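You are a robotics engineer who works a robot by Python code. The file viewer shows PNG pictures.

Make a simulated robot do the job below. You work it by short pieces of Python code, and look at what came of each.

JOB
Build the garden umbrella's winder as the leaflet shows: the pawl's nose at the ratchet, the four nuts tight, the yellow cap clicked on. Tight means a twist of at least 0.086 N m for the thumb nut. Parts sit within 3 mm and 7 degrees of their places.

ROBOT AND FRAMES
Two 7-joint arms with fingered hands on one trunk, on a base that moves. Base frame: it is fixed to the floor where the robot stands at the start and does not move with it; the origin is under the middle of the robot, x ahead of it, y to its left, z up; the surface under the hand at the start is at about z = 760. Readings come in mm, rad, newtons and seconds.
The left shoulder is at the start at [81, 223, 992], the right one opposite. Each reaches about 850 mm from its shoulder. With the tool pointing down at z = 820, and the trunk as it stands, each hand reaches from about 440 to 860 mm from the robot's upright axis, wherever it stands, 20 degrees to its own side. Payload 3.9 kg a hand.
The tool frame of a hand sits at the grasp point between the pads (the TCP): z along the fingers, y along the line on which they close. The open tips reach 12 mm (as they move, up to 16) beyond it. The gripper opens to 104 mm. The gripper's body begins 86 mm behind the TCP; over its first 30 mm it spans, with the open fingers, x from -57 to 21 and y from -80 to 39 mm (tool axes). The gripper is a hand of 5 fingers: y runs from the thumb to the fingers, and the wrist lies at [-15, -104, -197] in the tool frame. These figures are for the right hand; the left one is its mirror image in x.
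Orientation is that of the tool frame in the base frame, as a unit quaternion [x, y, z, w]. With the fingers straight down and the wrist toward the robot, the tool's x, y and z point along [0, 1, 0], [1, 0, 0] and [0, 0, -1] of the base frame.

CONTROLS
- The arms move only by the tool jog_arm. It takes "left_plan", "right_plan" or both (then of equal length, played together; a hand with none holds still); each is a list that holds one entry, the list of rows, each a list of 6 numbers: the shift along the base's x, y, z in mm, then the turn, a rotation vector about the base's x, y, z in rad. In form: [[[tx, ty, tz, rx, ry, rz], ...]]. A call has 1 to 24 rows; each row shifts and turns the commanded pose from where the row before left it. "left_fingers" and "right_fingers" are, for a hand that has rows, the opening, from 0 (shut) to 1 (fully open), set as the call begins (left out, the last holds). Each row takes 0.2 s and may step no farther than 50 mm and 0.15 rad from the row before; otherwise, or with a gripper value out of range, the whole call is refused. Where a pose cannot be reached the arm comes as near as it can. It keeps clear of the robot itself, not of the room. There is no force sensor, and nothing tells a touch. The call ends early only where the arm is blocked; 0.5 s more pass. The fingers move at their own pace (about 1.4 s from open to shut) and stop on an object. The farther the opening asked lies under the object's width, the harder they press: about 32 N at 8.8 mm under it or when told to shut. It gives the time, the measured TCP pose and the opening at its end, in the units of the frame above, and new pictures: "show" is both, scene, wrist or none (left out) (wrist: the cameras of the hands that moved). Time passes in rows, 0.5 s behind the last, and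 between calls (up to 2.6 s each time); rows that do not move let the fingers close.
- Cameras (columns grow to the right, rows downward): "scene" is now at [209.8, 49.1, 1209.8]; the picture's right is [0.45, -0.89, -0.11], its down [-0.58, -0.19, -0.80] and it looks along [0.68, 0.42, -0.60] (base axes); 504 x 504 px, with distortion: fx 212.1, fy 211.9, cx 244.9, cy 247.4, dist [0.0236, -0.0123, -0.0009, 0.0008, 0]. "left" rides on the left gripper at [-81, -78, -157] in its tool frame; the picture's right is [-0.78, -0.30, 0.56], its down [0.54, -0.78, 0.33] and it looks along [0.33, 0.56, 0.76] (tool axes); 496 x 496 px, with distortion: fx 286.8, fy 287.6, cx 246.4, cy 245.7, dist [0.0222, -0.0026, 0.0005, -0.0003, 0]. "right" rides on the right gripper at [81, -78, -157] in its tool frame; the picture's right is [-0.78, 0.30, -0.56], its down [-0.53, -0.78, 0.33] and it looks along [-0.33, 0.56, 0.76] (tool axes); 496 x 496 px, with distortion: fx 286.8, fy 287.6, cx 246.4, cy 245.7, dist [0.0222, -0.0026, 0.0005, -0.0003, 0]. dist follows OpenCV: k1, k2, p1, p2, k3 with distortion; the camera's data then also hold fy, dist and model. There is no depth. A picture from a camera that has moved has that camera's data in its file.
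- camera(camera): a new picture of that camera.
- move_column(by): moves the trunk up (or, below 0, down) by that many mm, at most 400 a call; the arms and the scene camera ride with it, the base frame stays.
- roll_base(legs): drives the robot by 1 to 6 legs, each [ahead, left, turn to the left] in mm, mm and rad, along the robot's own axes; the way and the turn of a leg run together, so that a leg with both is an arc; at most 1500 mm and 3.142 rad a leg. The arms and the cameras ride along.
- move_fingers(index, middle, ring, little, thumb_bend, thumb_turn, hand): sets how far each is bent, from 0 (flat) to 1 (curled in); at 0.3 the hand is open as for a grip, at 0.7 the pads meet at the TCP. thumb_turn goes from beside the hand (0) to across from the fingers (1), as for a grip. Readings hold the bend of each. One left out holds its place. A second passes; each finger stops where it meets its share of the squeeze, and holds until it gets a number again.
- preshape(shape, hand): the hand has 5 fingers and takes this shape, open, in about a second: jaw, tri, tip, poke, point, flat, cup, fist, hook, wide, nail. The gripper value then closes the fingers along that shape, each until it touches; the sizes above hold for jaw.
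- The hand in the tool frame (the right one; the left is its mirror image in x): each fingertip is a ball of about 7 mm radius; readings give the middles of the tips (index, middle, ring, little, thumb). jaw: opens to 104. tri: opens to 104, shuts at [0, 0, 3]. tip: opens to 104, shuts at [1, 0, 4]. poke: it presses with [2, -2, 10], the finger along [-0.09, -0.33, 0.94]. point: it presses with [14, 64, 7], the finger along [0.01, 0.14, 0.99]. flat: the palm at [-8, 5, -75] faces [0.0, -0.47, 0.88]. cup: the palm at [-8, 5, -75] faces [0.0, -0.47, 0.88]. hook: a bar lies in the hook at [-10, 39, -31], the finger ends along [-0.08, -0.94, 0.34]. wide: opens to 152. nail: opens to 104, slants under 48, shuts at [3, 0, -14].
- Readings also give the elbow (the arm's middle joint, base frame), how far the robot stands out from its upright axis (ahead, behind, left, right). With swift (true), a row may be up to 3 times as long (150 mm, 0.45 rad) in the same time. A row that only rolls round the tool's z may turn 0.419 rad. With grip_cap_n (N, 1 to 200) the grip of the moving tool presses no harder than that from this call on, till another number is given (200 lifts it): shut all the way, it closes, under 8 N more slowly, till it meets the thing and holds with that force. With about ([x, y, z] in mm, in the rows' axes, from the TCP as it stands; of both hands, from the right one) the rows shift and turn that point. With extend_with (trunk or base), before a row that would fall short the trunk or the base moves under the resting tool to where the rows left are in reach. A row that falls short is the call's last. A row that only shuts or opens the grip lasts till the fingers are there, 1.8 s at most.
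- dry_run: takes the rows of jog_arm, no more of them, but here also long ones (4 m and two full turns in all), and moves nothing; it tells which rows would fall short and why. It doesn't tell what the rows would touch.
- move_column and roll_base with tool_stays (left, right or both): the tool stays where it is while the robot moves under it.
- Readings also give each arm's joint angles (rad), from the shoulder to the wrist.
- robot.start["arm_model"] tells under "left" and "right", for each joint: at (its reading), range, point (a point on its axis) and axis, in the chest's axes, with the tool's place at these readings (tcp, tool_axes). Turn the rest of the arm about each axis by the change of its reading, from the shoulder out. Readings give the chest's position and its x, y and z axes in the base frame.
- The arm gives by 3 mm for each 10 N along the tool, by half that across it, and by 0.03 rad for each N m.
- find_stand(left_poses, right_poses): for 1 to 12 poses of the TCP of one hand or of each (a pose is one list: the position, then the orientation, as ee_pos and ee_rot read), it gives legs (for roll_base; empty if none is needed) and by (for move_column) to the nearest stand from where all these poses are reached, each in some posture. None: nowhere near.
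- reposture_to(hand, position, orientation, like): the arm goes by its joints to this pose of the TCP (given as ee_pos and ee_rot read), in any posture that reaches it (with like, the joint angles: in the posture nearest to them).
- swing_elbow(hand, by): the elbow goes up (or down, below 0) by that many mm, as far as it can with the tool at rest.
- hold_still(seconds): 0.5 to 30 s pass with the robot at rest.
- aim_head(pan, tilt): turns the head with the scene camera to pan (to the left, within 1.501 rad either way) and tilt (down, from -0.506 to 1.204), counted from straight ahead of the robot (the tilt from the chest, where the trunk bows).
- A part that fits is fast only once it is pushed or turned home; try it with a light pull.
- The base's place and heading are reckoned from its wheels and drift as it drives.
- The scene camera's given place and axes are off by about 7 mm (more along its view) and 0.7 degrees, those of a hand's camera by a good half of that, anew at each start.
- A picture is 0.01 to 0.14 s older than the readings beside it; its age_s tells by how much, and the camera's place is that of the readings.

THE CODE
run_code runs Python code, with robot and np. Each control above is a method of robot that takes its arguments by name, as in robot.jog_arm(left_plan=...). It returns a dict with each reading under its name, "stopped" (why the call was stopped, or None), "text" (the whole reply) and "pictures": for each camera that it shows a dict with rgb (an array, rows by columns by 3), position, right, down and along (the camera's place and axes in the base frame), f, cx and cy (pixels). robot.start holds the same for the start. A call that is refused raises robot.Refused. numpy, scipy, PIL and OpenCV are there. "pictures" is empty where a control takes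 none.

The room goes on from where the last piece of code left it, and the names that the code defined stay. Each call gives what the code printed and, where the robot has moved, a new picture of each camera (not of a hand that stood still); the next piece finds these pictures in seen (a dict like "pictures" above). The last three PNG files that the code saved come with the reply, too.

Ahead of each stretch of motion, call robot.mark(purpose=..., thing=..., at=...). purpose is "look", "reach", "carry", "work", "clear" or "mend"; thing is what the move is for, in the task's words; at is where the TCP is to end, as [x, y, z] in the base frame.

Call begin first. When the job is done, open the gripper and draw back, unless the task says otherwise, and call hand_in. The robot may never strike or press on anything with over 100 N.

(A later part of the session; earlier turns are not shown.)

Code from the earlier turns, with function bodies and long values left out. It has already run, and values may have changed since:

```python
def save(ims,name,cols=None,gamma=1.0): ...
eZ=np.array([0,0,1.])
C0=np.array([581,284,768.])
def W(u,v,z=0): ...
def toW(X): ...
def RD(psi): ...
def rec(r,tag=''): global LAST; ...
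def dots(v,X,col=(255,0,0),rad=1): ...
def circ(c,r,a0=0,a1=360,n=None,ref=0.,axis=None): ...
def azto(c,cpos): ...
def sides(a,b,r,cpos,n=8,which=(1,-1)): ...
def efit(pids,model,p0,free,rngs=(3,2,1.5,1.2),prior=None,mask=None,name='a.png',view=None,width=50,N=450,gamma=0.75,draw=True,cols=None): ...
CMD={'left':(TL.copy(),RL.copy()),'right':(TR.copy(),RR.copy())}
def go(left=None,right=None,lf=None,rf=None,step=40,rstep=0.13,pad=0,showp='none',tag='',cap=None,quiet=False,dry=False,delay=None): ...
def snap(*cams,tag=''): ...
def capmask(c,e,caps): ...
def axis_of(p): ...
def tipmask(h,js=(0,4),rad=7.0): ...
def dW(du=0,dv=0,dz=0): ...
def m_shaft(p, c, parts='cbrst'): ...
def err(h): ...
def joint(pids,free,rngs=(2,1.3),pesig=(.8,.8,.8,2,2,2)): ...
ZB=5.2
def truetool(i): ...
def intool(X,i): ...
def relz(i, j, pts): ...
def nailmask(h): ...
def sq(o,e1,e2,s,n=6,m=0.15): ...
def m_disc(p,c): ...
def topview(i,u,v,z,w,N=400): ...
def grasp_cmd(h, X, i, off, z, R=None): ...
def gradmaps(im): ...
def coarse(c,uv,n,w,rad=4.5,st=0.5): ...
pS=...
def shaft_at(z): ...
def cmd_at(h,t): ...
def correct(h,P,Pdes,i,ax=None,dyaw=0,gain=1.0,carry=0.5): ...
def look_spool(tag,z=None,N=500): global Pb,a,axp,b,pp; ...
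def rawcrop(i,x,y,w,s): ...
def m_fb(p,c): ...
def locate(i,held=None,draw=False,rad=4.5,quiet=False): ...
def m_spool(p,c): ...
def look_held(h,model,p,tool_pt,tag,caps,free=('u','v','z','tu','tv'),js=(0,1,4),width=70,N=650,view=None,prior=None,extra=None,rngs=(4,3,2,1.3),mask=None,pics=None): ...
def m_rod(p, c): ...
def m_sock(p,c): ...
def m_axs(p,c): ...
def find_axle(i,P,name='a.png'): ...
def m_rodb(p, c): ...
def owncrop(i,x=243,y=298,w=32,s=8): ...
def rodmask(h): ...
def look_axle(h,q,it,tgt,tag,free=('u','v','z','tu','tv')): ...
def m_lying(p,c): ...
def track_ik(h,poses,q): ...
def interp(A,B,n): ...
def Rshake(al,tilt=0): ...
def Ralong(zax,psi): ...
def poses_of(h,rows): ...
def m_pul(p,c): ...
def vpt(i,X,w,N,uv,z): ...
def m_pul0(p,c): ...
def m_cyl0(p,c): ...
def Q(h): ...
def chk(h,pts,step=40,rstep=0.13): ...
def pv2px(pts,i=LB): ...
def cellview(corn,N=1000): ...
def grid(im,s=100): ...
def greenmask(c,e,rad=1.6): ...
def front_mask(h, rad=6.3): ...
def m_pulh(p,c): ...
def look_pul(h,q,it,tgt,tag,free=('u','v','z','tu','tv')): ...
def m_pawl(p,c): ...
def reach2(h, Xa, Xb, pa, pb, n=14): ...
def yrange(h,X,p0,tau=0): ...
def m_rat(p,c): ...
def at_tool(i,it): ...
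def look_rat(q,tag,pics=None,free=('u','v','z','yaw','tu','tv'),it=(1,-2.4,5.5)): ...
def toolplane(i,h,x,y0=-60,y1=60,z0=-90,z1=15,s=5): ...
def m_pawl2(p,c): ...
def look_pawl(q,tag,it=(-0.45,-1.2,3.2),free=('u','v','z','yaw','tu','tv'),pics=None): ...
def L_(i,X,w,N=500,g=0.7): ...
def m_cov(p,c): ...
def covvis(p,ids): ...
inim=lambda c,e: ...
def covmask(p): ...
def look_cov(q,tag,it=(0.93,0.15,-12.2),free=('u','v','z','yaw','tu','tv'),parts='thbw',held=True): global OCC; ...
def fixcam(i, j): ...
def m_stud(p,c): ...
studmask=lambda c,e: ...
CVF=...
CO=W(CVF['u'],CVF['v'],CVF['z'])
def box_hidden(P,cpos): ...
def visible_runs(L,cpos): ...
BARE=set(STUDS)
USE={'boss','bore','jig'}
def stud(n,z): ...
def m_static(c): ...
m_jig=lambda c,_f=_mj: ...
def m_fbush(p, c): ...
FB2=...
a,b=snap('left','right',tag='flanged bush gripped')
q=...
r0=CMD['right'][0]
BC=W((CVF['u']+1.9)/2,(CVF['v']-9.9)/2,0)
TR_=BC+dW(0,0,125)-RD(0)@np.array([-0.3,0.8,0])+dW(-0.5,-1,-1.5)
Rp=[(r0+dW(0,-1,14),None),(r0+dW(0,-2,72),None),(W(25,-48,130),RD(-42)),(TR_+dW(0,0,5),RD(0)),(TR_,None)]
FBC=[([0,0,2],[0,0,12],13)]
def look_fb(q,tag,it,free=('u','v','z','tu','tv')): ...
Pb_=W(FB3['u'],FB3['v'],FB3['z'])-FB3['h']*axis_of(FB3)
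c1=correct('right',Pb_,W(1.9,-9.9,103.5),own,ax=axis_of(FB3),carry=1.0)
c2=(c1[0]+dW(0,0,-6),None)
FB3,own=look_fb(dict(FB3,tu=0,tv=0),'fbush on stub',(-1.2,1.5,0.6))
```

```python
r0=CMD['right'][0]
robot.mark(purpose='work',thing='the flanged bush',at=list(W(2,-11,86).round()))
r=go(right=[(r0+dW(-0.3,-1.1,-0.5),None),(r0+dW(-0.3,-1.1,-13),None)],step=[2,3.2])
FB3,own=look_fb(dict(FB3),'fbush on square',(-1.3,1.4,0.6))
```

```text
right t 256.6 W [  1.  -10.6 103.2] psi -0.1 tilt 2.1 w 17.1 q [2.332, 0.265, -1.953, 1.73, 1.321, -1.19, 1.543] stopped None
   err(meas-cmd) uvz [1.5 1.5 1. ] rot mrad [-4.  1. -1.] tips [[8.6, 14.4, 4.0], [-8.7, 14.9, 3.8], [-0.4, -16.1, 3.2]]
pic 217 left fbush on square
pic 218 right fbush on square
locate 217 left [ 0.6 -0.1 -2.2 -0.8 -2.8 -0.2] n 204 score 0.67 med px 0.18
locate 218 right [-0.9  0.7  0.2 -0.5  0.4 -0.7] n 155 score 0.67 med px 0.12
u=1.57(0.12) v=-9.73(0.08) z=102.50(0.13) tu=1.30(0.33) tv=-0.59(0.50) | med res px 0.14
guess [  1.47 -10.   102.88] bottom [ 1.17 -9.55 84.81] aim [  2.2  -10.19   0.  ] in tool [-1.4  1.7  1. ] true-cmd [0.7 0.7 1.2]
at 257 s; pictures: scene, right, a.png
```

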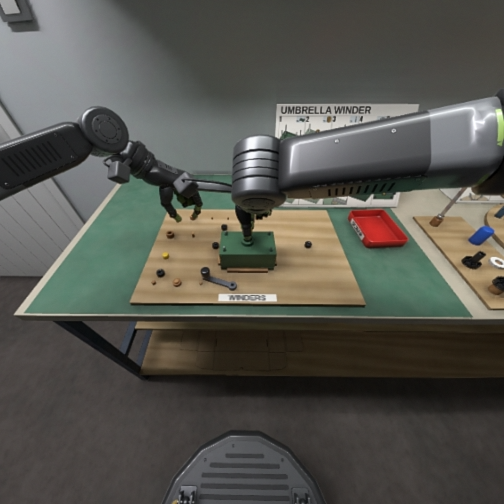

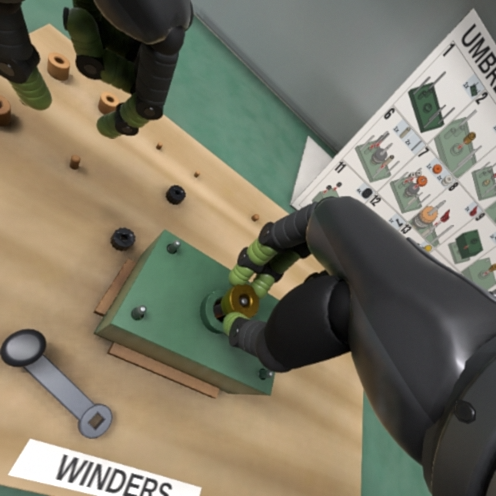

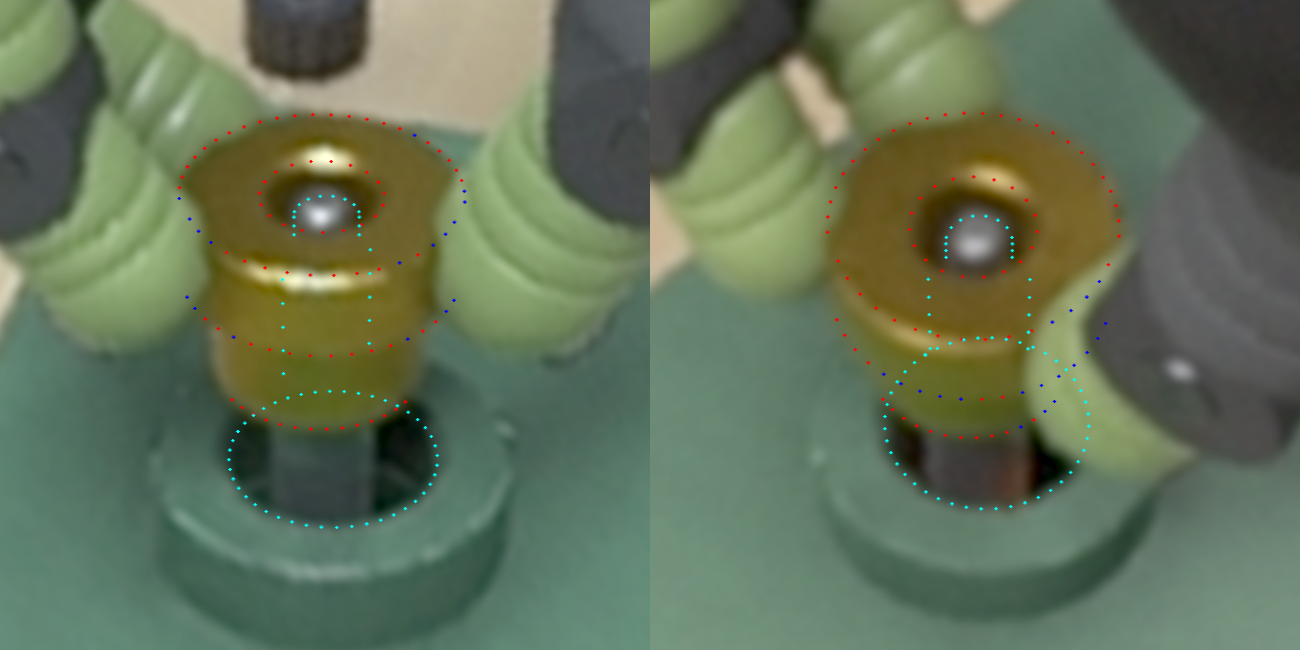

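```python
r0=CMD['right'][0]
r=go(right=[(r0+dW(0.6,-0.4,-2),None),(r0+dW(0.9,-0.7,-10),None)],step=[2.5,3])
FB3,own=look_fb(dict(FB3),'fbush at boss',(-1.3,1.5,0.7)); print(toW(CO))
```

```text
right t 257.7 W [  2.1 -12.6  92.9] psi 0.0 tilt 2.0 w 17.1 q [2.314, 0.267, -1.962, 1.744, 1.295, -1.183, 1.564] stopped None
   err(meas-cmd) uvz [1.7 0.3 0.7] rot mrad [-7.  3. -0.] tips [[8.6, 14.4, 4.0], [-8.7, 14.9, 3.8], [-0.4, -16.1, 3.2]]
pic 219 left fbush at boss
pic 220 right fbush at boss
locate 219 left [-0.1  0.4 -1.6 -0.2 -3.6  2.6] n 178 score 0.69 med px 0.17
locate 220 right [-0.2  0.7 -0.6  0.8 -1.1 -1.3] n 142 score 0.68 med px 0.13
u=2.20(0.11) v=-11.41(0.08) z=92.17(0.14) tu=2.78(0.35) tv=-0.40(0.46) | med res px 0.11
guess [  2.65 -11.15  91.63] bottom [  1.34 -11.29  74.49] aim [  2.2  -10.19   0.  ] in tool [-0.9  1.3  0.2] true-cmd [1.  0.2 0. ]
[  2.49910639 -10.47628669  63.93098474]
at 258 s; pictures: scene, right, a.png
```

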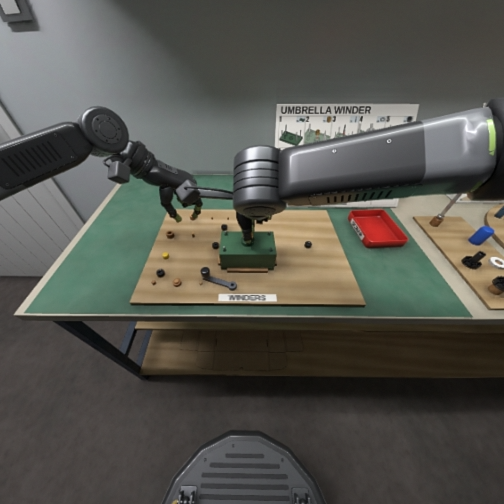

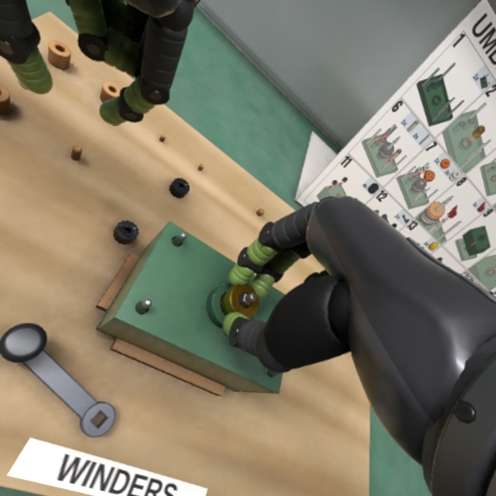

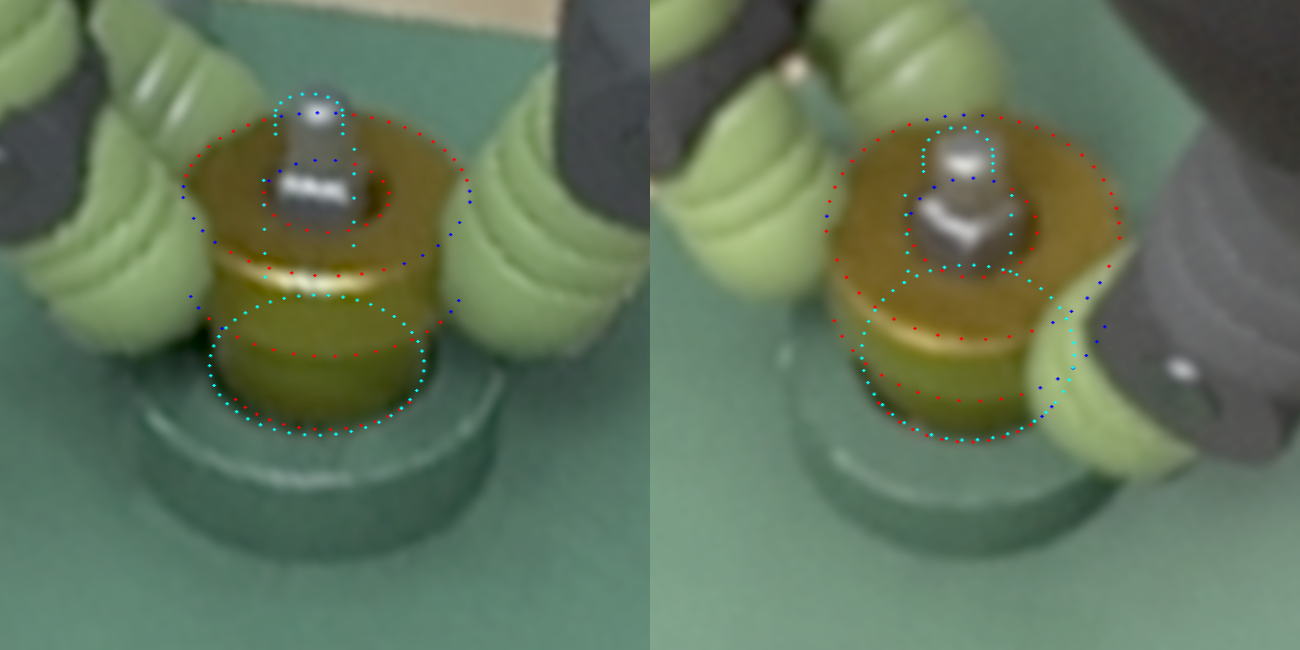

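```python
r0=CMD['right'][0]
r=go(right=[(r0+dW(0.2,0.6,-0.5),None),(r0+dW(0.2,0.6,-7.5),None)],step=[2,2.4])
FB3,own=look_fb(dict(FB3,body=0,tu=1),'fbush in boss',(-1.1,1.4,0.4))
```

```text
right t 258.8 W [  0.8 -10.6  86.8] psi -0.1 tilt 2.1 w 17.3 q [2.302, 0.264, -1.967, 1.744, 1.279, -1.18, 1.574] stopped None
   err(meas-cmd) uvz [0.2 1.7 2.1] rot mrad [-5.  2. -1.] tips [[8.6, 14.9, 3.4], [-8.7, 14.9, 3.8], [-0.4, -16.1, 3.2]]
pic 221 left fbush in boss
pic 222 right fbush in boss
locate 221 left [-0.1  0.2 -1.5 -0.3 -3.3  2.6] n 164 score 0.68 med px 0.21
locate 222 right [-1.  -0.5 -1.2  0.1 -0.6 -1.1] n 137 score 0.66 med px 0.12
u=1.94(0.14) v=-10.76(0.09) z=85.56(0.15) tu=1.75(0.38) tv=-1.52(0.64) | med res px 0.11
guess [  2.25 -10.29  85.25] bottom [  1.4  -10.29  67.88] aim [  2.2  -10.19   0.  ] in tool [-0.8  0.9  0.1] true-cmd [0.6 0.6 0.9]
at 259 s; pictures: scene, right, a.png
```

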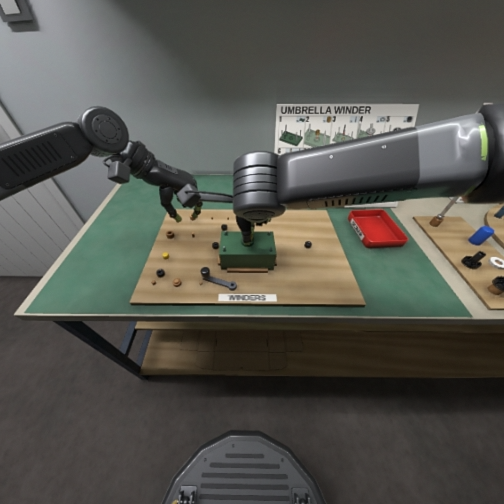

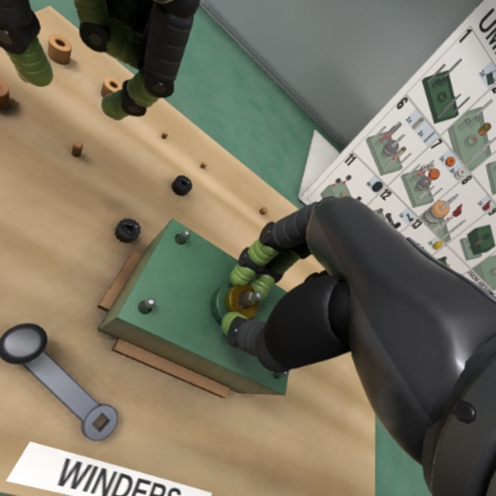

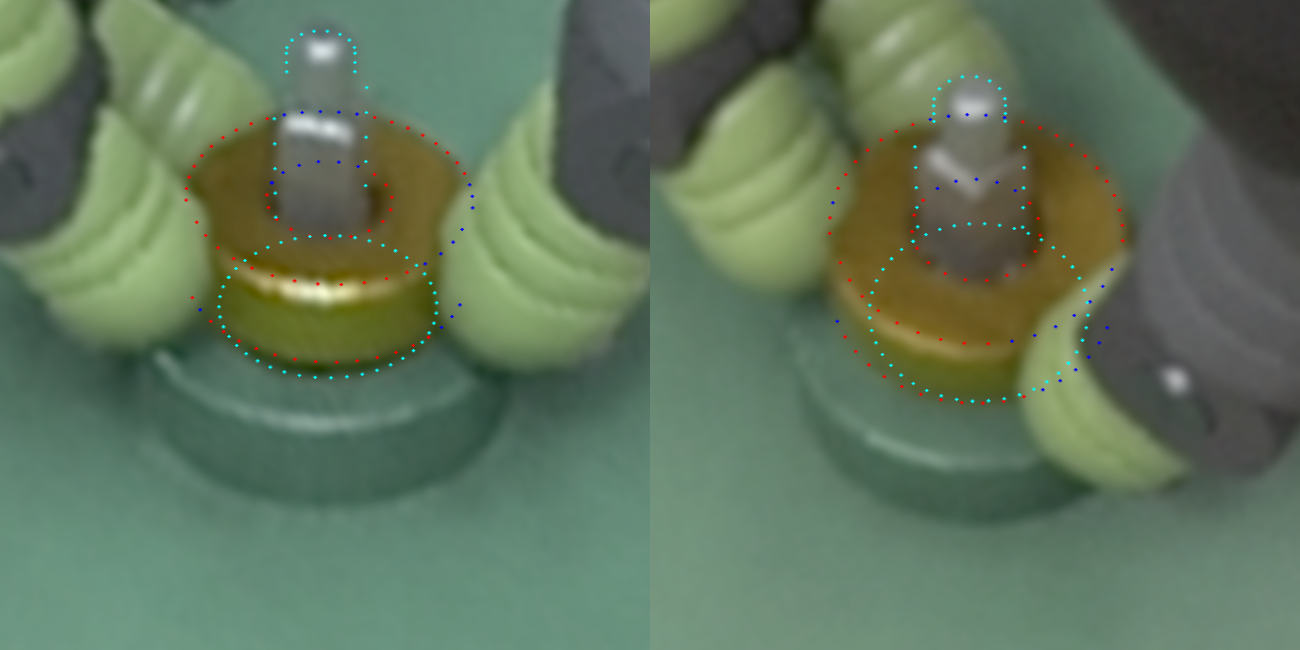

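```python
robot.mark(purpose='clear',thing='the flanged bush',at=list((CMD['right'][0]+dW(0,0,35)).round()))
r=go(right=[],rf=0.32,pad=2)
a,b=snap('left','right',tag='fbush released')
USE=USE-{'bore'}
for i in (a,b): locate(i)
FB4,vs=efit([a,b],m_fbush,dict(FB3,u=2.4,v=-10.4,z=81.4,tu=0,tv=0),['u','v','z','tu','tv'],mask=lambda c,e:front_mask('right')(c,e)*capmask(c,e,[(shaft_at(84),shaft_at(102),4)]),rngs=(3,2,1.5,1.2),width=55,N=650,gamma=0.65)
```

```text
right t 260.7 W [  2.3 -11.4  85.2] psi 0.0 tilt 2.0 w 33.1 q [2.3, 0.264, -1.969, 1.744, 1.278, -1.178, 1.576] stopped None
   err(meas-cmd) uvz [1.8 0.8 0.5] rot mrad [-7.  3. -0.] tips [[9.6, 23.4, 4.4], [-8.7, 23.3, 4.1], [0.0, -24.6, 3.1]]
pic 223 left fbush released
pic 224 right fbush released
locate 223 left [-0.3  0.1 -1.4  0.2 -3.7  2.9] n 172 score 0.72 med px 0.13
locate 224 right [-0.5  1.  -0.3  0.3 -1.3 -1.6] n 139 score 0.63 med px 0.13
u=2.17(0.11) v=-10.75(0.07) z=82.25(0.13) tu=1.77(0.33) tv=0.06(0.58) | med res px 0.09
at 261 s; pictures: scene, right, a.png
```

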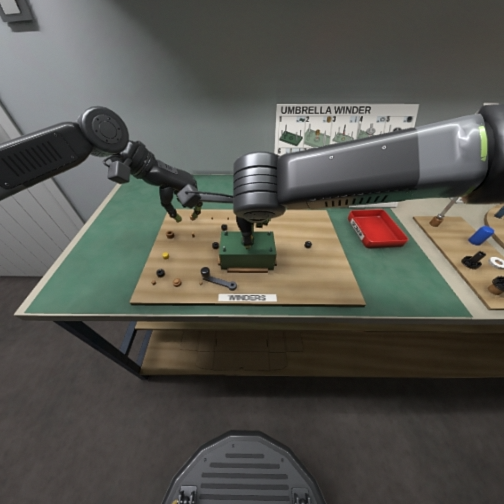

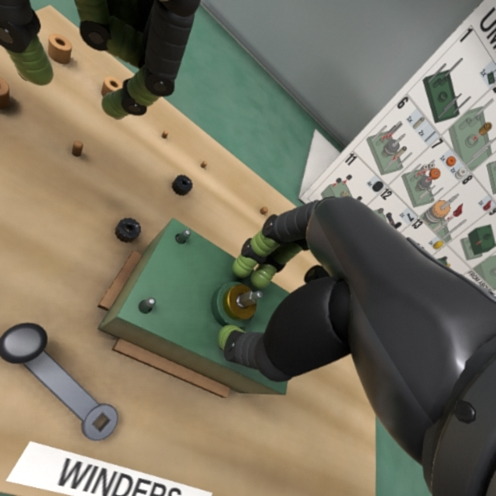

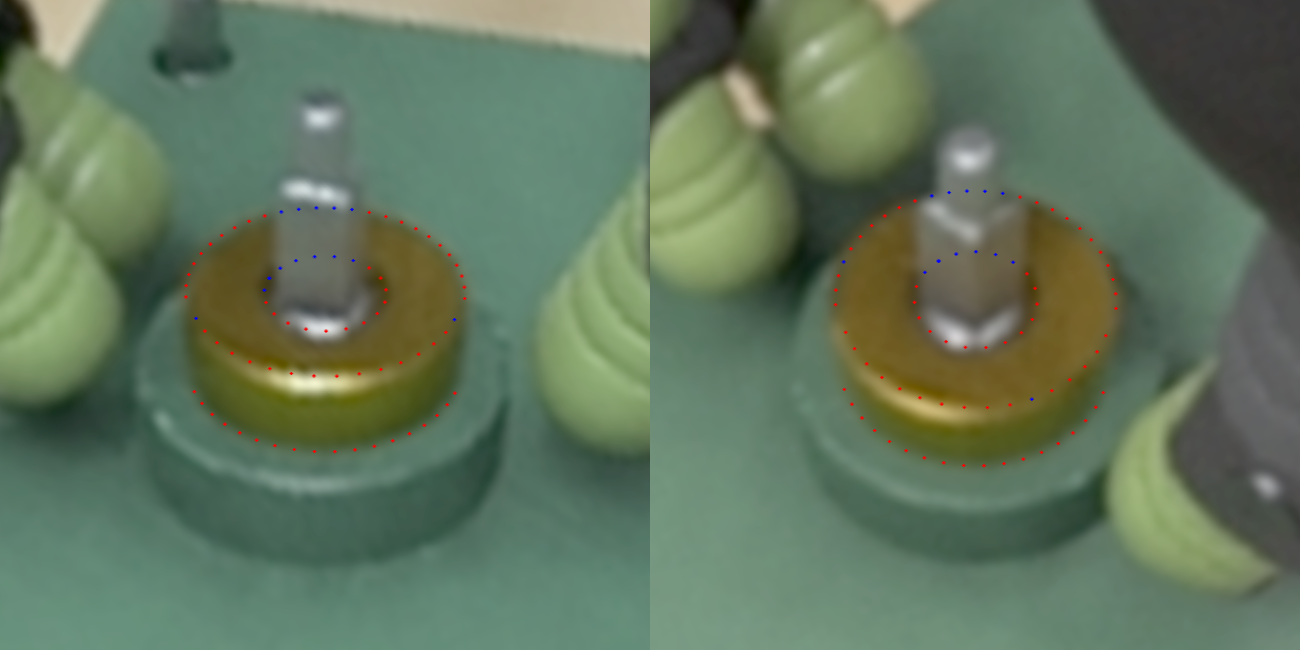

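```python
def m_nut(p,c):
    o=W(p['u'],p['v'],p['z']); ax=axis_of(p); a=azto(o,c['position']); b=o-ax*p['h']
    L=[circ(o,p['r']-0.4,95,265,ref=a,n=24,axis=ax),circ(b,p['r']-0.2,-70,70,ref=a,n=20,axis=ax)]+sides(b,o,p['r'],c['position'],5)
    if p.get('ri'): L.append(circ(o,p['ri'],n=20,axis=ax))
    return L
m_nut0=lambda p,c: m_nut(dict(p,h=p['z']-ZB),c)
NUT={}; vs=[]
for n,ids,u,v in (('n1',[199,224],-67,104),('n2',[199,224,172],-84,28.5),('n3',[199,186],-208,-66),('n4',[210,200,185],168,38)):
    NUT[n],v_=efit(ids,m_nut0,dict(u=u,v=v,z=17,r=9.5),['u','v','z','r'],mask=inim,rngs=(4,3,2,1.5),width=32,N=380,name=None,gamma=0.5); vs+=v_
save(vs,'a.png',5)
save([L_(i,W(NUT[n]['u'],NUT[n]['v'],12),28,500,0.45) for i,n in ((144,'n4'),(172,'n3'),(17,'n1'),(166,'n4'),(165,'n3'),(163,'n2'))],'b.png',3)
```

```text
u=-66.51(0.08) v=104.14(0.11) z=14.56(0.21) r=9.51(0.07) | med res px 0.20
u=-84.14(0.06) v=28.70(0.08) z=14.35(0.24) r=9.51(0.06) | med res px 0.20
u=-208.05(0.03) v=-66.06(0.04) z=18.03(0.34) r=8.84(0.03) | med res px 0.22
u=168.99(0.05) v=36.92(0.04) z=14.23(0.16) r=9.54(0.03) | med res px 0.27
at 261 s; pictures: a.png, b.png
```

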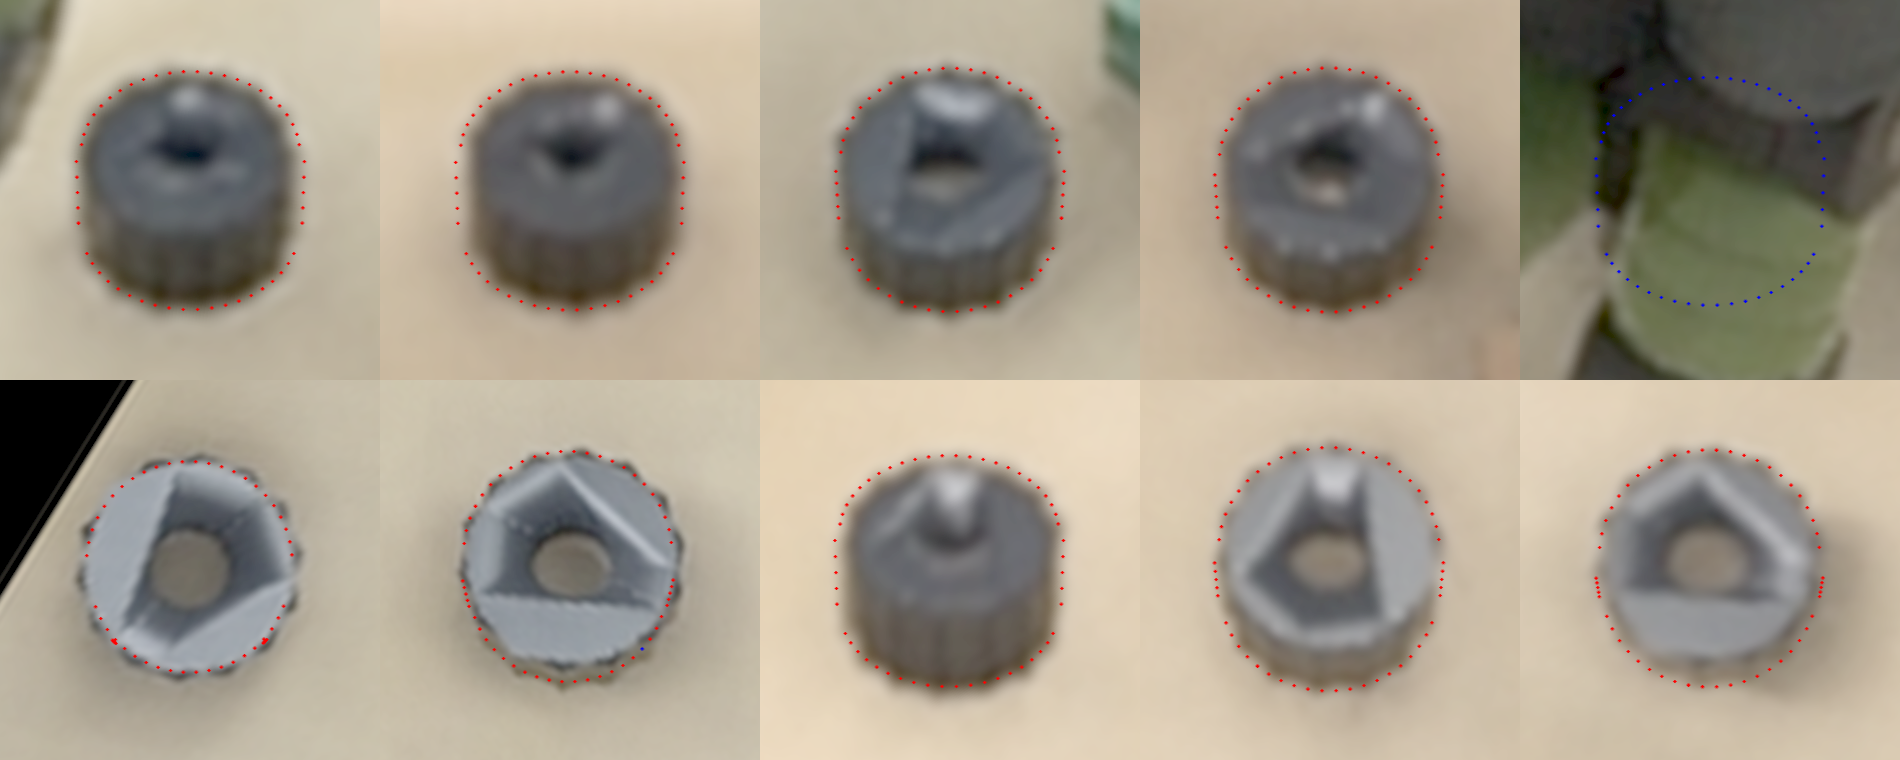

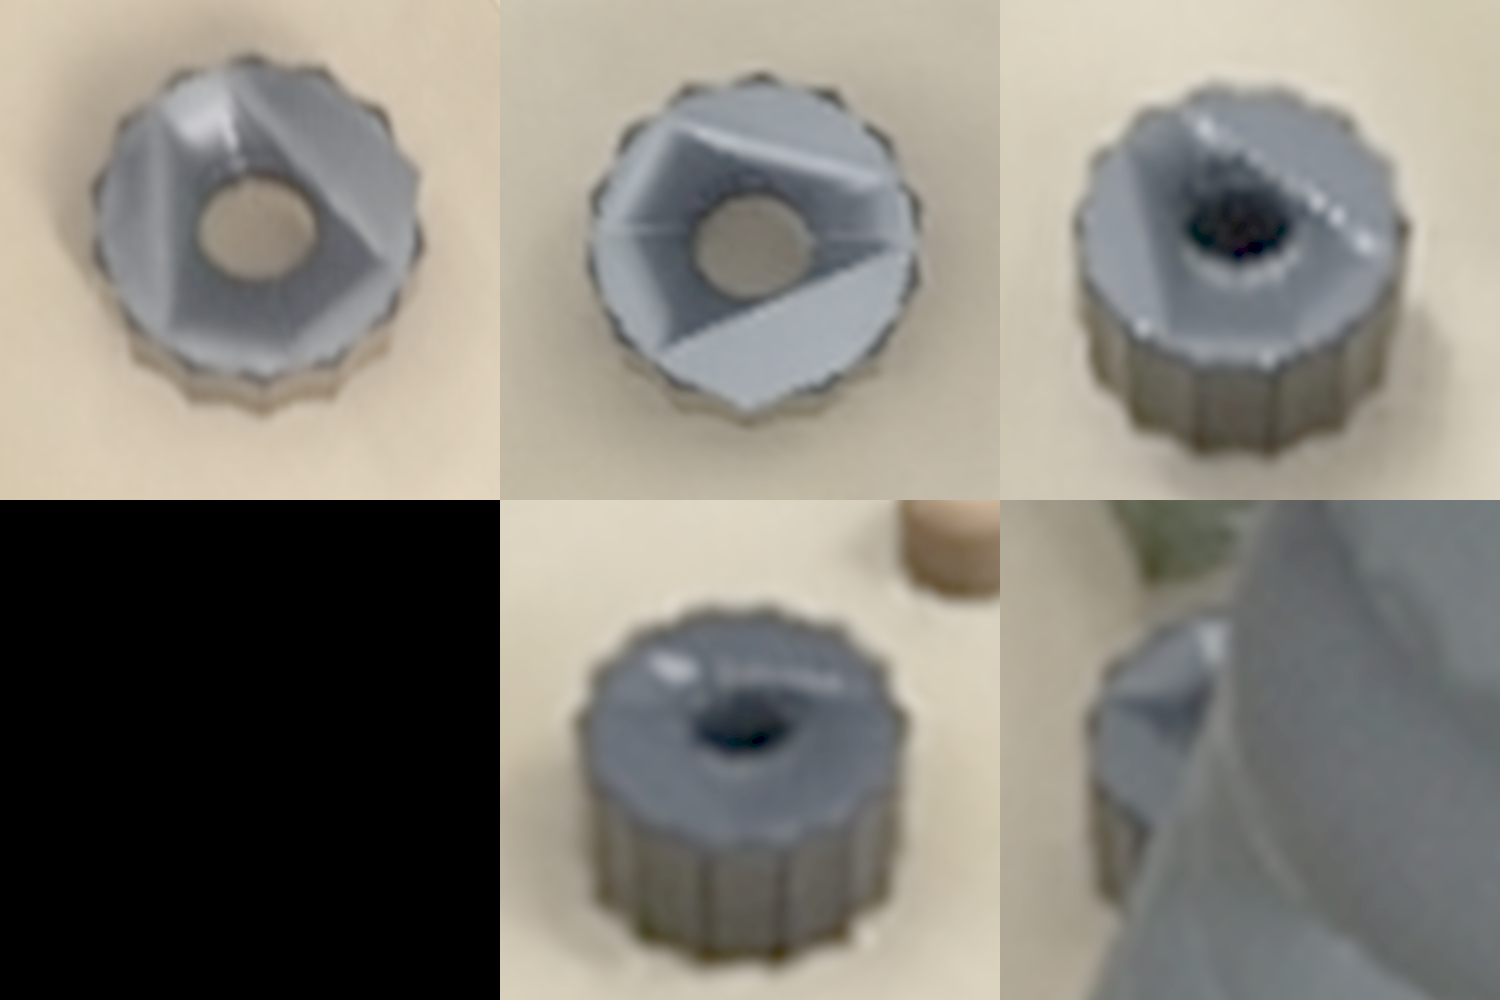

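```python
r0=CMD['right'][0]
Rp=[(r0+dW(0,0,14),None),(r0+dW(0,0,38),None),(W(100,15,115),RD(50)),(W(168,37,42),RD(95))]
Lp=[(W(-100,33,80),RD(-40)),(W(-85.3,27.5,44),RD(-32))]
chk('right',Rp); chk('left',Lp)
robot.mark(purpose='reach',thing='the thumb nuts',at=list(W(-85,28,44).round()))
r=go(right=Rp,left=Lp,step={'right':[14,24,30,22],'left':[20,14]},delay={'left':7},rstep=0.145,rf=0.30)
rec(robot.preshape(shape='tri',hand='left'))
a,b=snap('left','right',tag='pre nuts')
locate(a); locate(b)
qL,v1=efit([a],m_nut0,dict(NUT['n2'],z=15,ri=3.4),['u','v','z','r'],mask=inim,rngs=(4,3,2,1.5),width=36,N=600,name=None,gamma=0.5)
qR,v2=efit([b],m_nut0,dict(NUT['n4'],z=15,ri=3.4),['u','v','z','r'],mask=tipmask('right',(0,1,4)),rngs=(5,3,2,1.5),width=36,N=600,name=None,gamma=0.5)
save(v1+v2,'a.png')
for q,i in ((qL,a),(qR,b)): print(intool(W(q['u'],q['v'],q['z']),i).round(1),toW(truetool(i)[0]).round(1))
```

```text
right 16 rows; end q [ 1.86  0.58 -1.58  1.05  2.2  -1.36 -1.25] margin [0.61 0.66 0.62 0.77 0.66 0.64 1.45]
left 6 rows; end q [ 2.18  0.59 -2.02  1.66  1.49 -0.74  0.61] margin [0.78 0.99 0.55 0.85 0.85 1.01 2.39]
left t 264.9 W [-85.   28.4  46.2] psi -32.0 tilt 0.3 w 26.7 q [2.185, 0.578, -2.016, 1.656, 1.497, -0.749, 0.611] stopped None
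   err(meas-cmd) uvz [0.3 0.9 2.2] rot mrad [ 1.  6. -0.] tips [[-0.4, 19.2, 3.4], [7.9, -2.9, -47.4], [-0.5, -20.2, 2.6]]
right t 264.9 W [169.4  38.4  43.1] psi 94.8 tilt 0.3 w 31.5 q [1.843, 0.585, -1.552, 1.047, 2.182, -1.374, -1.246] stopped None
   err(meas-cmd) uvz [1.4 1.4 1.1] rot mrad [ 4.  4. -3.] tips [[8.7, 22.0, 4.5], [-8.9, 23.5, 4.6], [0.2, -24.0, 3.0]]
pic 225 left pre nuts
pic 226 right pre nuts
locate 225 left [ 0.2 -0.9 -0.5  0.8 -3.4 -0.2] n 224 score 0.69 med px 0.18
locate 226 right [-0.1 -1.9 -0.5 -0.1 -1.9 -1. ] n 230 score 0.65 med px 0.13
u=-84.11(0.06) v=27.92(0.14) z=16.40(0.31) r=9.09(0.07) | med res px 0.20
u=169.94(0.12) v=36.37(0.13) z=15.04(0.37) r=9.35(0.09) | med res px 0.11
[-0.3 -0.5 29.3] [-84.1  28.6  45.7]
[ 1.  -0.4 27.8] [169.6  37.4  42.8]
at 266 s; pictures: scene, right, left, a.png
```

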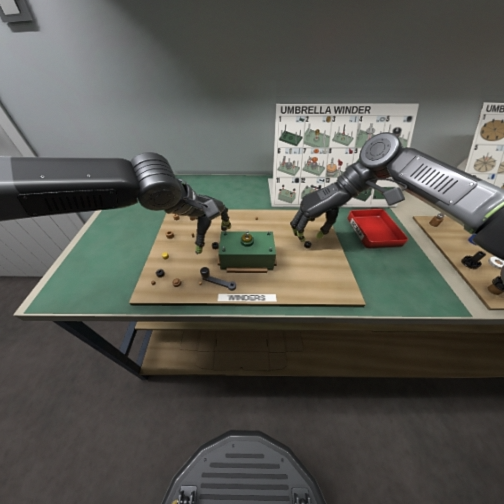

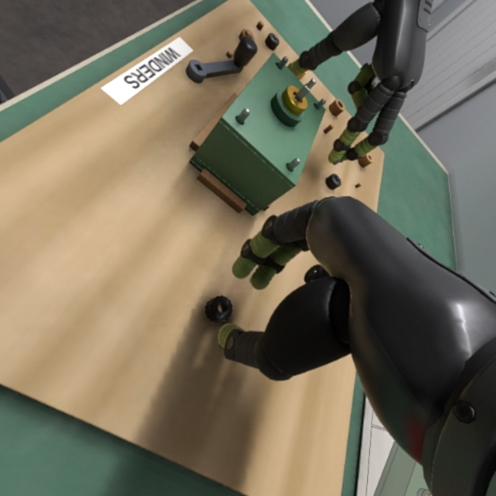

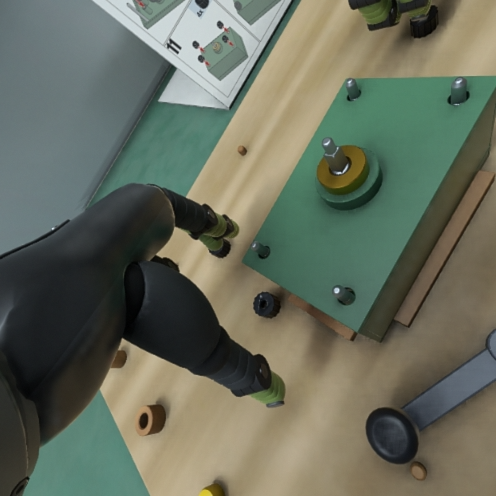

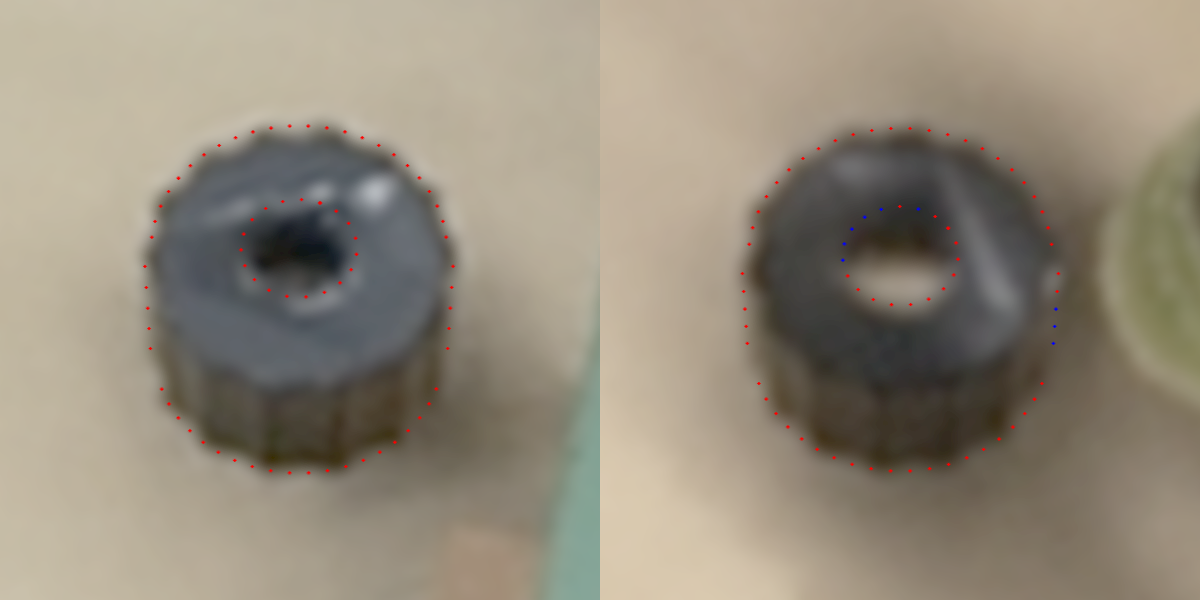

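```python
TL_,RL_=grasp_cmd('left',W(-84.1,28.3,15.7),225,(0,-0.5),16,R=RD(-22)); TL_[2]=C0[2]+14.9
TR_,RR_=grasp_cmd('right',W(169.9,36.4,15.7),226,(0,-0.5),16); TR_[2]=C0[2]+15.3
r=go(left=[(TL_+dW(0,0,17),RL_),(TL_,None)],right=[(TR_+dW(0,0,14),None),(TR_,None)],lf=0.29,step=[3.5,5.5],cap=10)
a,b=snap('left','right',tag='nuts between')
locate(a); locate(b)
NP=dict(z=15.7,r=9.25,ri=3.4)
qL,v1=efit([a],m_nut0,dict(qL,**NP),['u','v'],mask=tipmask('left',(0,1,4)),rngs=(4,3,2,1.5),width=66,N=600,name=None,gamma=0.5)
qR,v2=efit([b],m_nut0,dict(qR,**NP),['u','v'],mask=tipmask('right',(0,1,4)),rngs=(4,3,2,1.5),width=66,N=600,name=None,gamma=0.5)
save(v1+v2,'a.png')
for q,i in ((qL,a),(qR,b)): print(intool(W(q['u'],q['v'],q['z']),i).round(1),toW(truetool(i)[0]).round(1))
```

```text
left t 268.7 W [-84.5  30.2  15.7] psi -22.2 tilt 0.1 w 28.7 q [2.183, 0.536, -2.082, 1.695, 1.3, -0.764, 0.956] stopped None
   err(meas-cmd) uvz [0.6 2.5 0.8] rot mrad [-1.  2. -3.] tips [[-8.6, 21.4, 4.0], [9.1, 21.6, 3.2], [0.6, -23.8, 3.3]]
right t 268.7 W [169.3  36.1  14.6] psi 94.9 tilt 0.2 w 32.4 q [1.822, 0.597, -1.585, 1.073, 2.189, -1.325, -1.265] stopped None
   err(meas-cmd) uvz [ 1.5  0.2 -0.7] rot mrad [ 2.  2. -1.] tips [[8.7, 22.0, 4.5], [-8.9, 23.5, 4.6], [-0.7, -22.8, 3.4]]
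pic 227 left nuts between
pic 228 right nuts between
locate 227 left [ 0.1 -0.5  0.8  4.2 -0.6  1.4] n 153 score 0.66 med px 0.16
locate 228 right [-1.1  0.1  0.9  0.7 -0.9 -0.7] n 200 score 0.63 med px 0.22
u=-83.92(0.07) v=28.02(0.06) | med res px 0.30
u=170.09(0.11) v=36.23(0.07) | med res px 0.17
[-0.9 -2.   0.8] [-84.   30.2  16.5]
[-1.1 -1.1 -0.2] [169.1  35.   15.5]
at 269 s; pictures: scene, right, left, a.png
```

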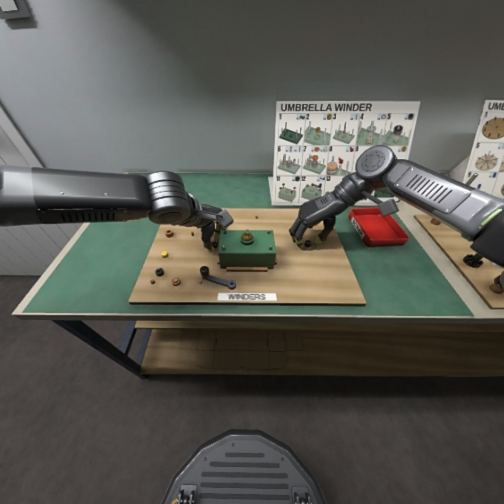

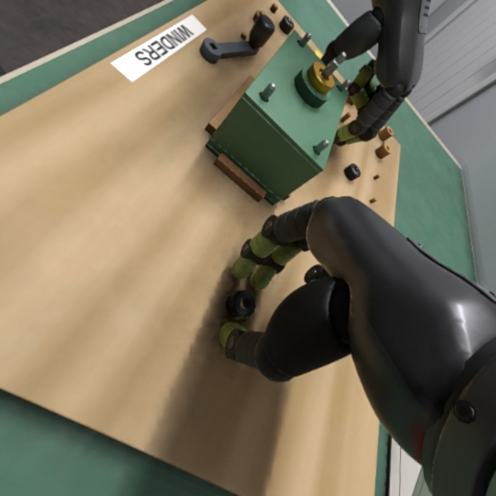

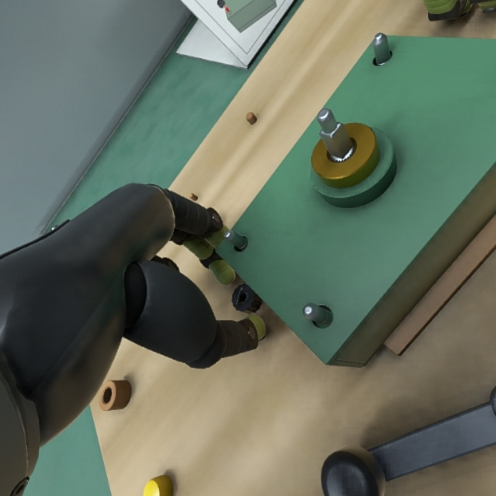

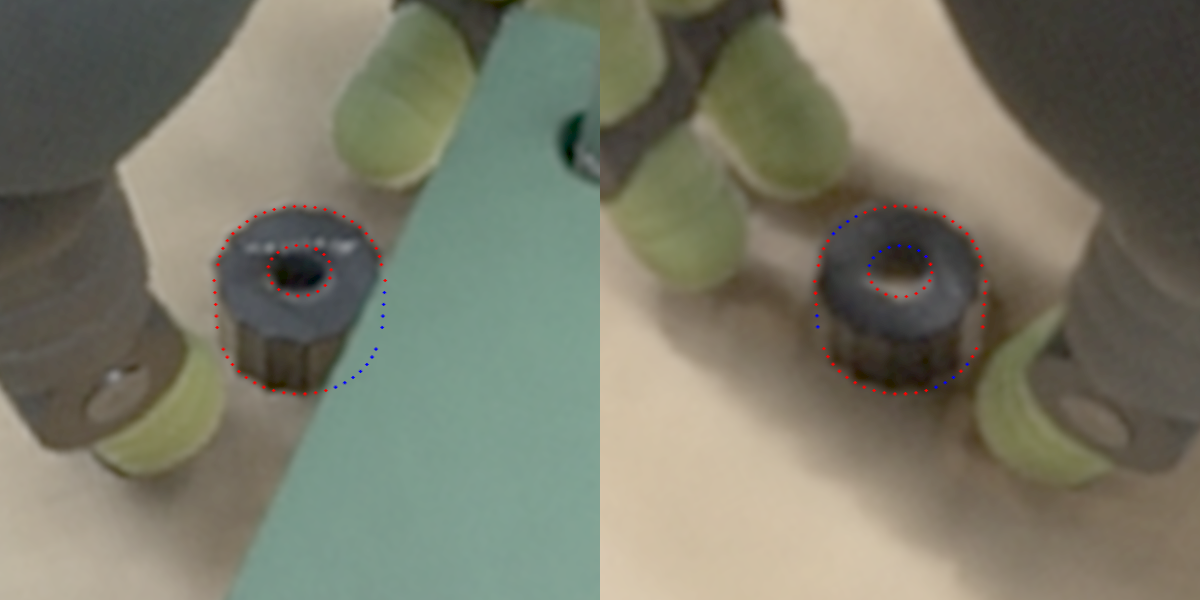

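```python
r=go(left=[(CMD['left'][0]-0.7*CMD['left'][1][:,1],None)],right=[(CMD['right'][0]+dW(0,0,0.3),None)],lf=0,rf=0,cap=10,pad=4)
a,b=snap('left','right',tag='nuts gripped')
locate(a); locate(b)
qL,v1=efit([a],m_nut0,qL,['u','v'],mask=front_mask('left'),rngs=(3,2,1.5),width=50,N=600,name=None,gamma=0.5)
qR,v2=efit([b],m_nut0,qR,['u','v'],mask=front_mask('right'),rngs=(3,2,1.5),width=50,N=600,name=None,gamma=0.5)
save(v1+v2,'a.png')
ITN={}
for h,q,i in (('left',qL,a),('right',qR,b)): ITN[h]=intool(W(q['u'],q['v'],q['z']),i); print(ITN[h].round(1),toW(truetool(i)[0]).round(1))
```

```text
left t 271.2 W [-85.4  29.7  17.2] psi -22.2 tilt 0.1 w 9.0 q [2.183, 0.538, -2.082, 1.695, 1.3, -0.763, 0.956] stopped None
   err(meas-cmd) uvz [0.  2.6 2.3] rot mrad [-1.  2. -3.] tips [[-9.2, 14.4, 3.9], [9.5, 11.6, 3.9], [-0.2, -12.7, 3.5]]
right t 271.2 W [169.3  35.8  17.1] psi 94.8 tilt 0.3 w 6.5 q [1.822, 0.597, -1.583, 1.072, 2.189, -1.326, -1.265] stopped None
   err(meas-cmd) uvz [ 1.5 -0.1  1.5] rot mrad [ 4.  2. -3.] tips [[9.6, 8.8, 5.0], [-9.3, 11.7, 4.0], [-1.0, -14.9, 3.9]]
pic 229 left nuts gripped
pic 230 right nuts gripped
locate 229 left [ 0.5 -0.5 -0.7  3.8 -1.3  1.6] n 153 score 0.69 med px 0.13
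locate 230 right [-0.6 -0.3 -0.7 -0.4 -1.5  0.1] n 200 score 0.63 med px 0.19
u=-84.82(0.13) v=28.73(0.11) | med res px 0.40
u=170.46(0.18) v=37.26(0.09) | med res px 0.16
[-0.5 -1.3  0.8] [-84.8  30.2  16.5]
[-1.9 -1.2  0.7] [169.4  35.2  16.4]
at 271 s; pictures: scene, right, left, a.png
```

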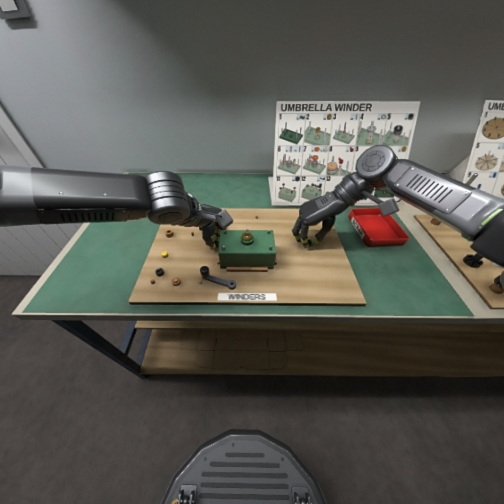

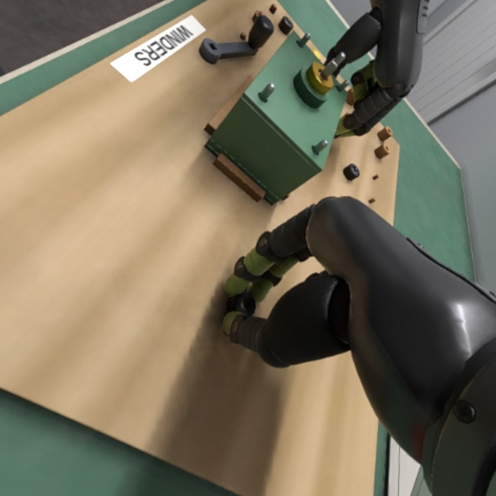

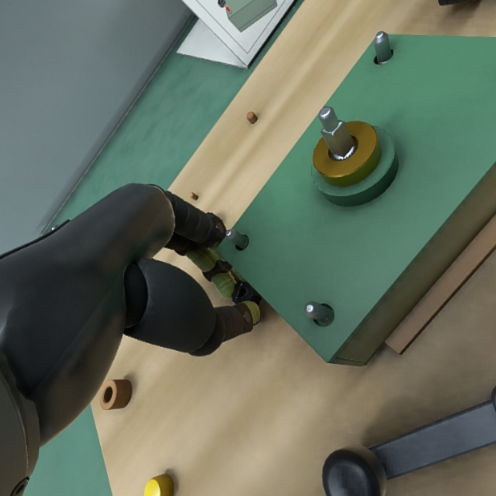

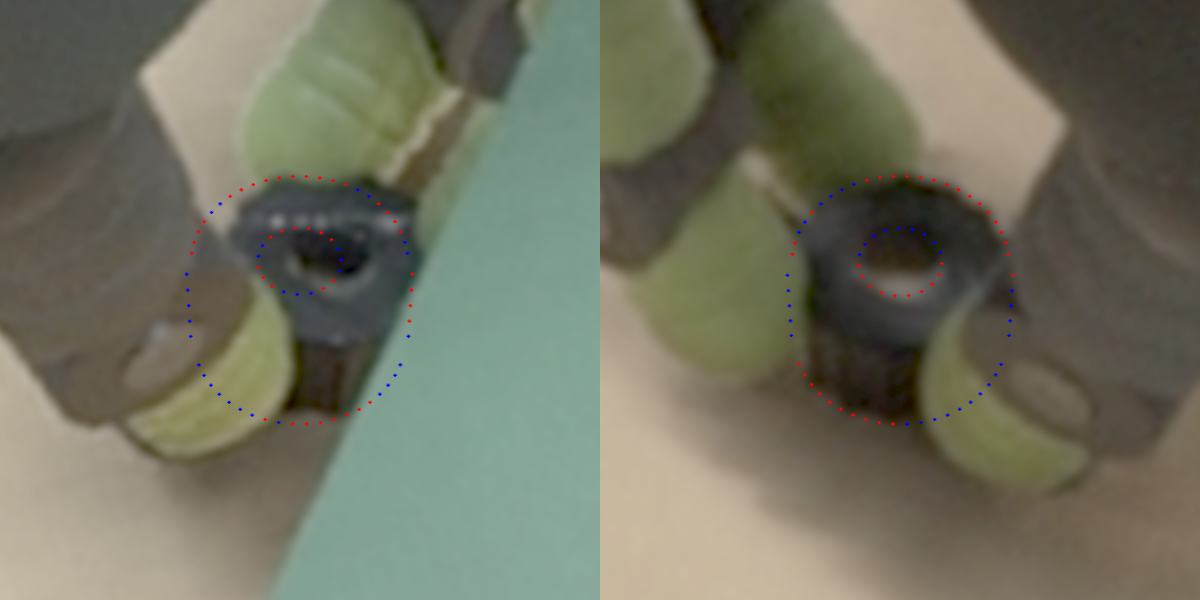

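```python
l0=CMD['left'][0]; r0=CMD['right'][0]
PSL=58
TL_=stud('BL',92)-RD(PSL)@np.array([-1.5,0.2,0])+dW(-0.8,-1.5,-1.5)
Lp=[(l0+dW(-1,0.5,12),None),(l0+dW(-2,1,62),None),(W(-72,24,101),RD(5)),(TL_+dW(0,0,7),RD(PSL)),(TL_,None)]
Rp=[(r0+dW(0,0,12),None),(W(160,75,100),RD(78))]
chk('left',Lp+[(TL_+dW(0,0,-12),None),(TL_+dW(0,0,-12),RD(-30)),(TL_+dW(0,0,-12),RD(-125))])
robot.mark(purpose='carry',thing='the first thumb nut',at=list(TL_.round()))
r=go(left=Lp,right=Rp,step={'left':[8,20,20,15,4],'right':[8,18]},rstep=0.14)
NUTC=[([0,0,2],[0,0,9],10.5)]
def look_nut(h,q,it,tag,sn,free=('u','v'),both=True,name='a.png',pics=None):
    a,b=pics or snap('left','right',tag=tag); own=a if h=='left' else b
    for i in (a,b): locate(i,(h,NUTC))
    X=at_tool(own,it); q=dict(q,u=X[0],v=X[1],z=X[2])
    q,vs=efit([a,b] if both else [own],m_nut,q,list(free),mask=front_mask(h),rngs=(3,2,1.5,1.2),width=45,N=600,name=None,gamma=0.5,view=W(X[0],X[1],X[2]-9))
    for v in vs: dots(v,np.vstack([circ(stud(sn,75),2.7)]+sides(stud(sn,64),stud(sn,74),2.8,v['position'],8)),(0,255,255))
    if name: save(vs,name)
    T,R=truetool(own)
    print('guess',X.round(2),'stud',toW(stud(sn,75.4)).round(2),'in tool',intool(W(q['u'],q['v'],q['z']),own).round(1),'true-cmd',toW(C0+T-CMD[h][0]).round(1))
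    return q,own
BARE=BARE-{'BL'}
NQ=dict(h=10.5,r=9.25,ri=3.4,tu=0,tv=0)
qn,own=look_nut('left',NQ,(-1.7,0.2,0.8),'nut over BL','BL',free=('u','v','z'))
```

```text
left 42 rows; end q [ 1.92  0.23 -1.57  0.79  2.27 -1.66 -1.57] margin [0.59 0.46 0.45 0.75 0.59 0.35 0.82]
left t 275.8 W [-54.1  15.1  91.6] psi 58.2 tilt 0.2 w 9.3 q [2.258, 0.077, -2.014, 1.346, 1.562, -1.667, 2.159] stopped None
   err(meas-cmd) uvz [-0.7  1.6  1.1] rot mrad [2. 2. 4.] tips [[-9.3, 12.5, 4.7], [9.5, 11.6, 3.9], [-0.2, -12.7, 3.5]]
right t 275.8 W [160.4  76.7 100. ] psi 77.9 tilt 0.3 w 6.5 q [1.946, 0.532, -1.578, 0.965, 2.155, -1.293, -0.97] stopped None
   err(meas-cmd) uvz [0.4 1.7 0. ] rot mrad [ 4.  2. -3.] tips [[9.6, 8.8, 5.0], [-9.3, 11.7, 4.0], [-0.7, -15.1, 3.6]]
pic 231 left nut over BL
pic 232 right nut over BL
locate 231 left [ 0.6 -0.8  0.2 -1.4  0.1  1.7] n 158 score 0.57 med px 0.21
locate 232 right [-1.9 -1.1 -0.4  1.3  0.6 -2.2] n 223 score 0.64 med px 0.12
u=-54.35(0.22) v=17.03(0.07) z=89.84(0.24) | med res px 0.25
guess [-52.56  17.09  90.96] stud [-51.95  16.37  75.4 ] in tool [-0.7  1.7  1.9] true-cmd [0.1 2.  1.3]
at 276 s; pictures: scene, right, left, a.png
```

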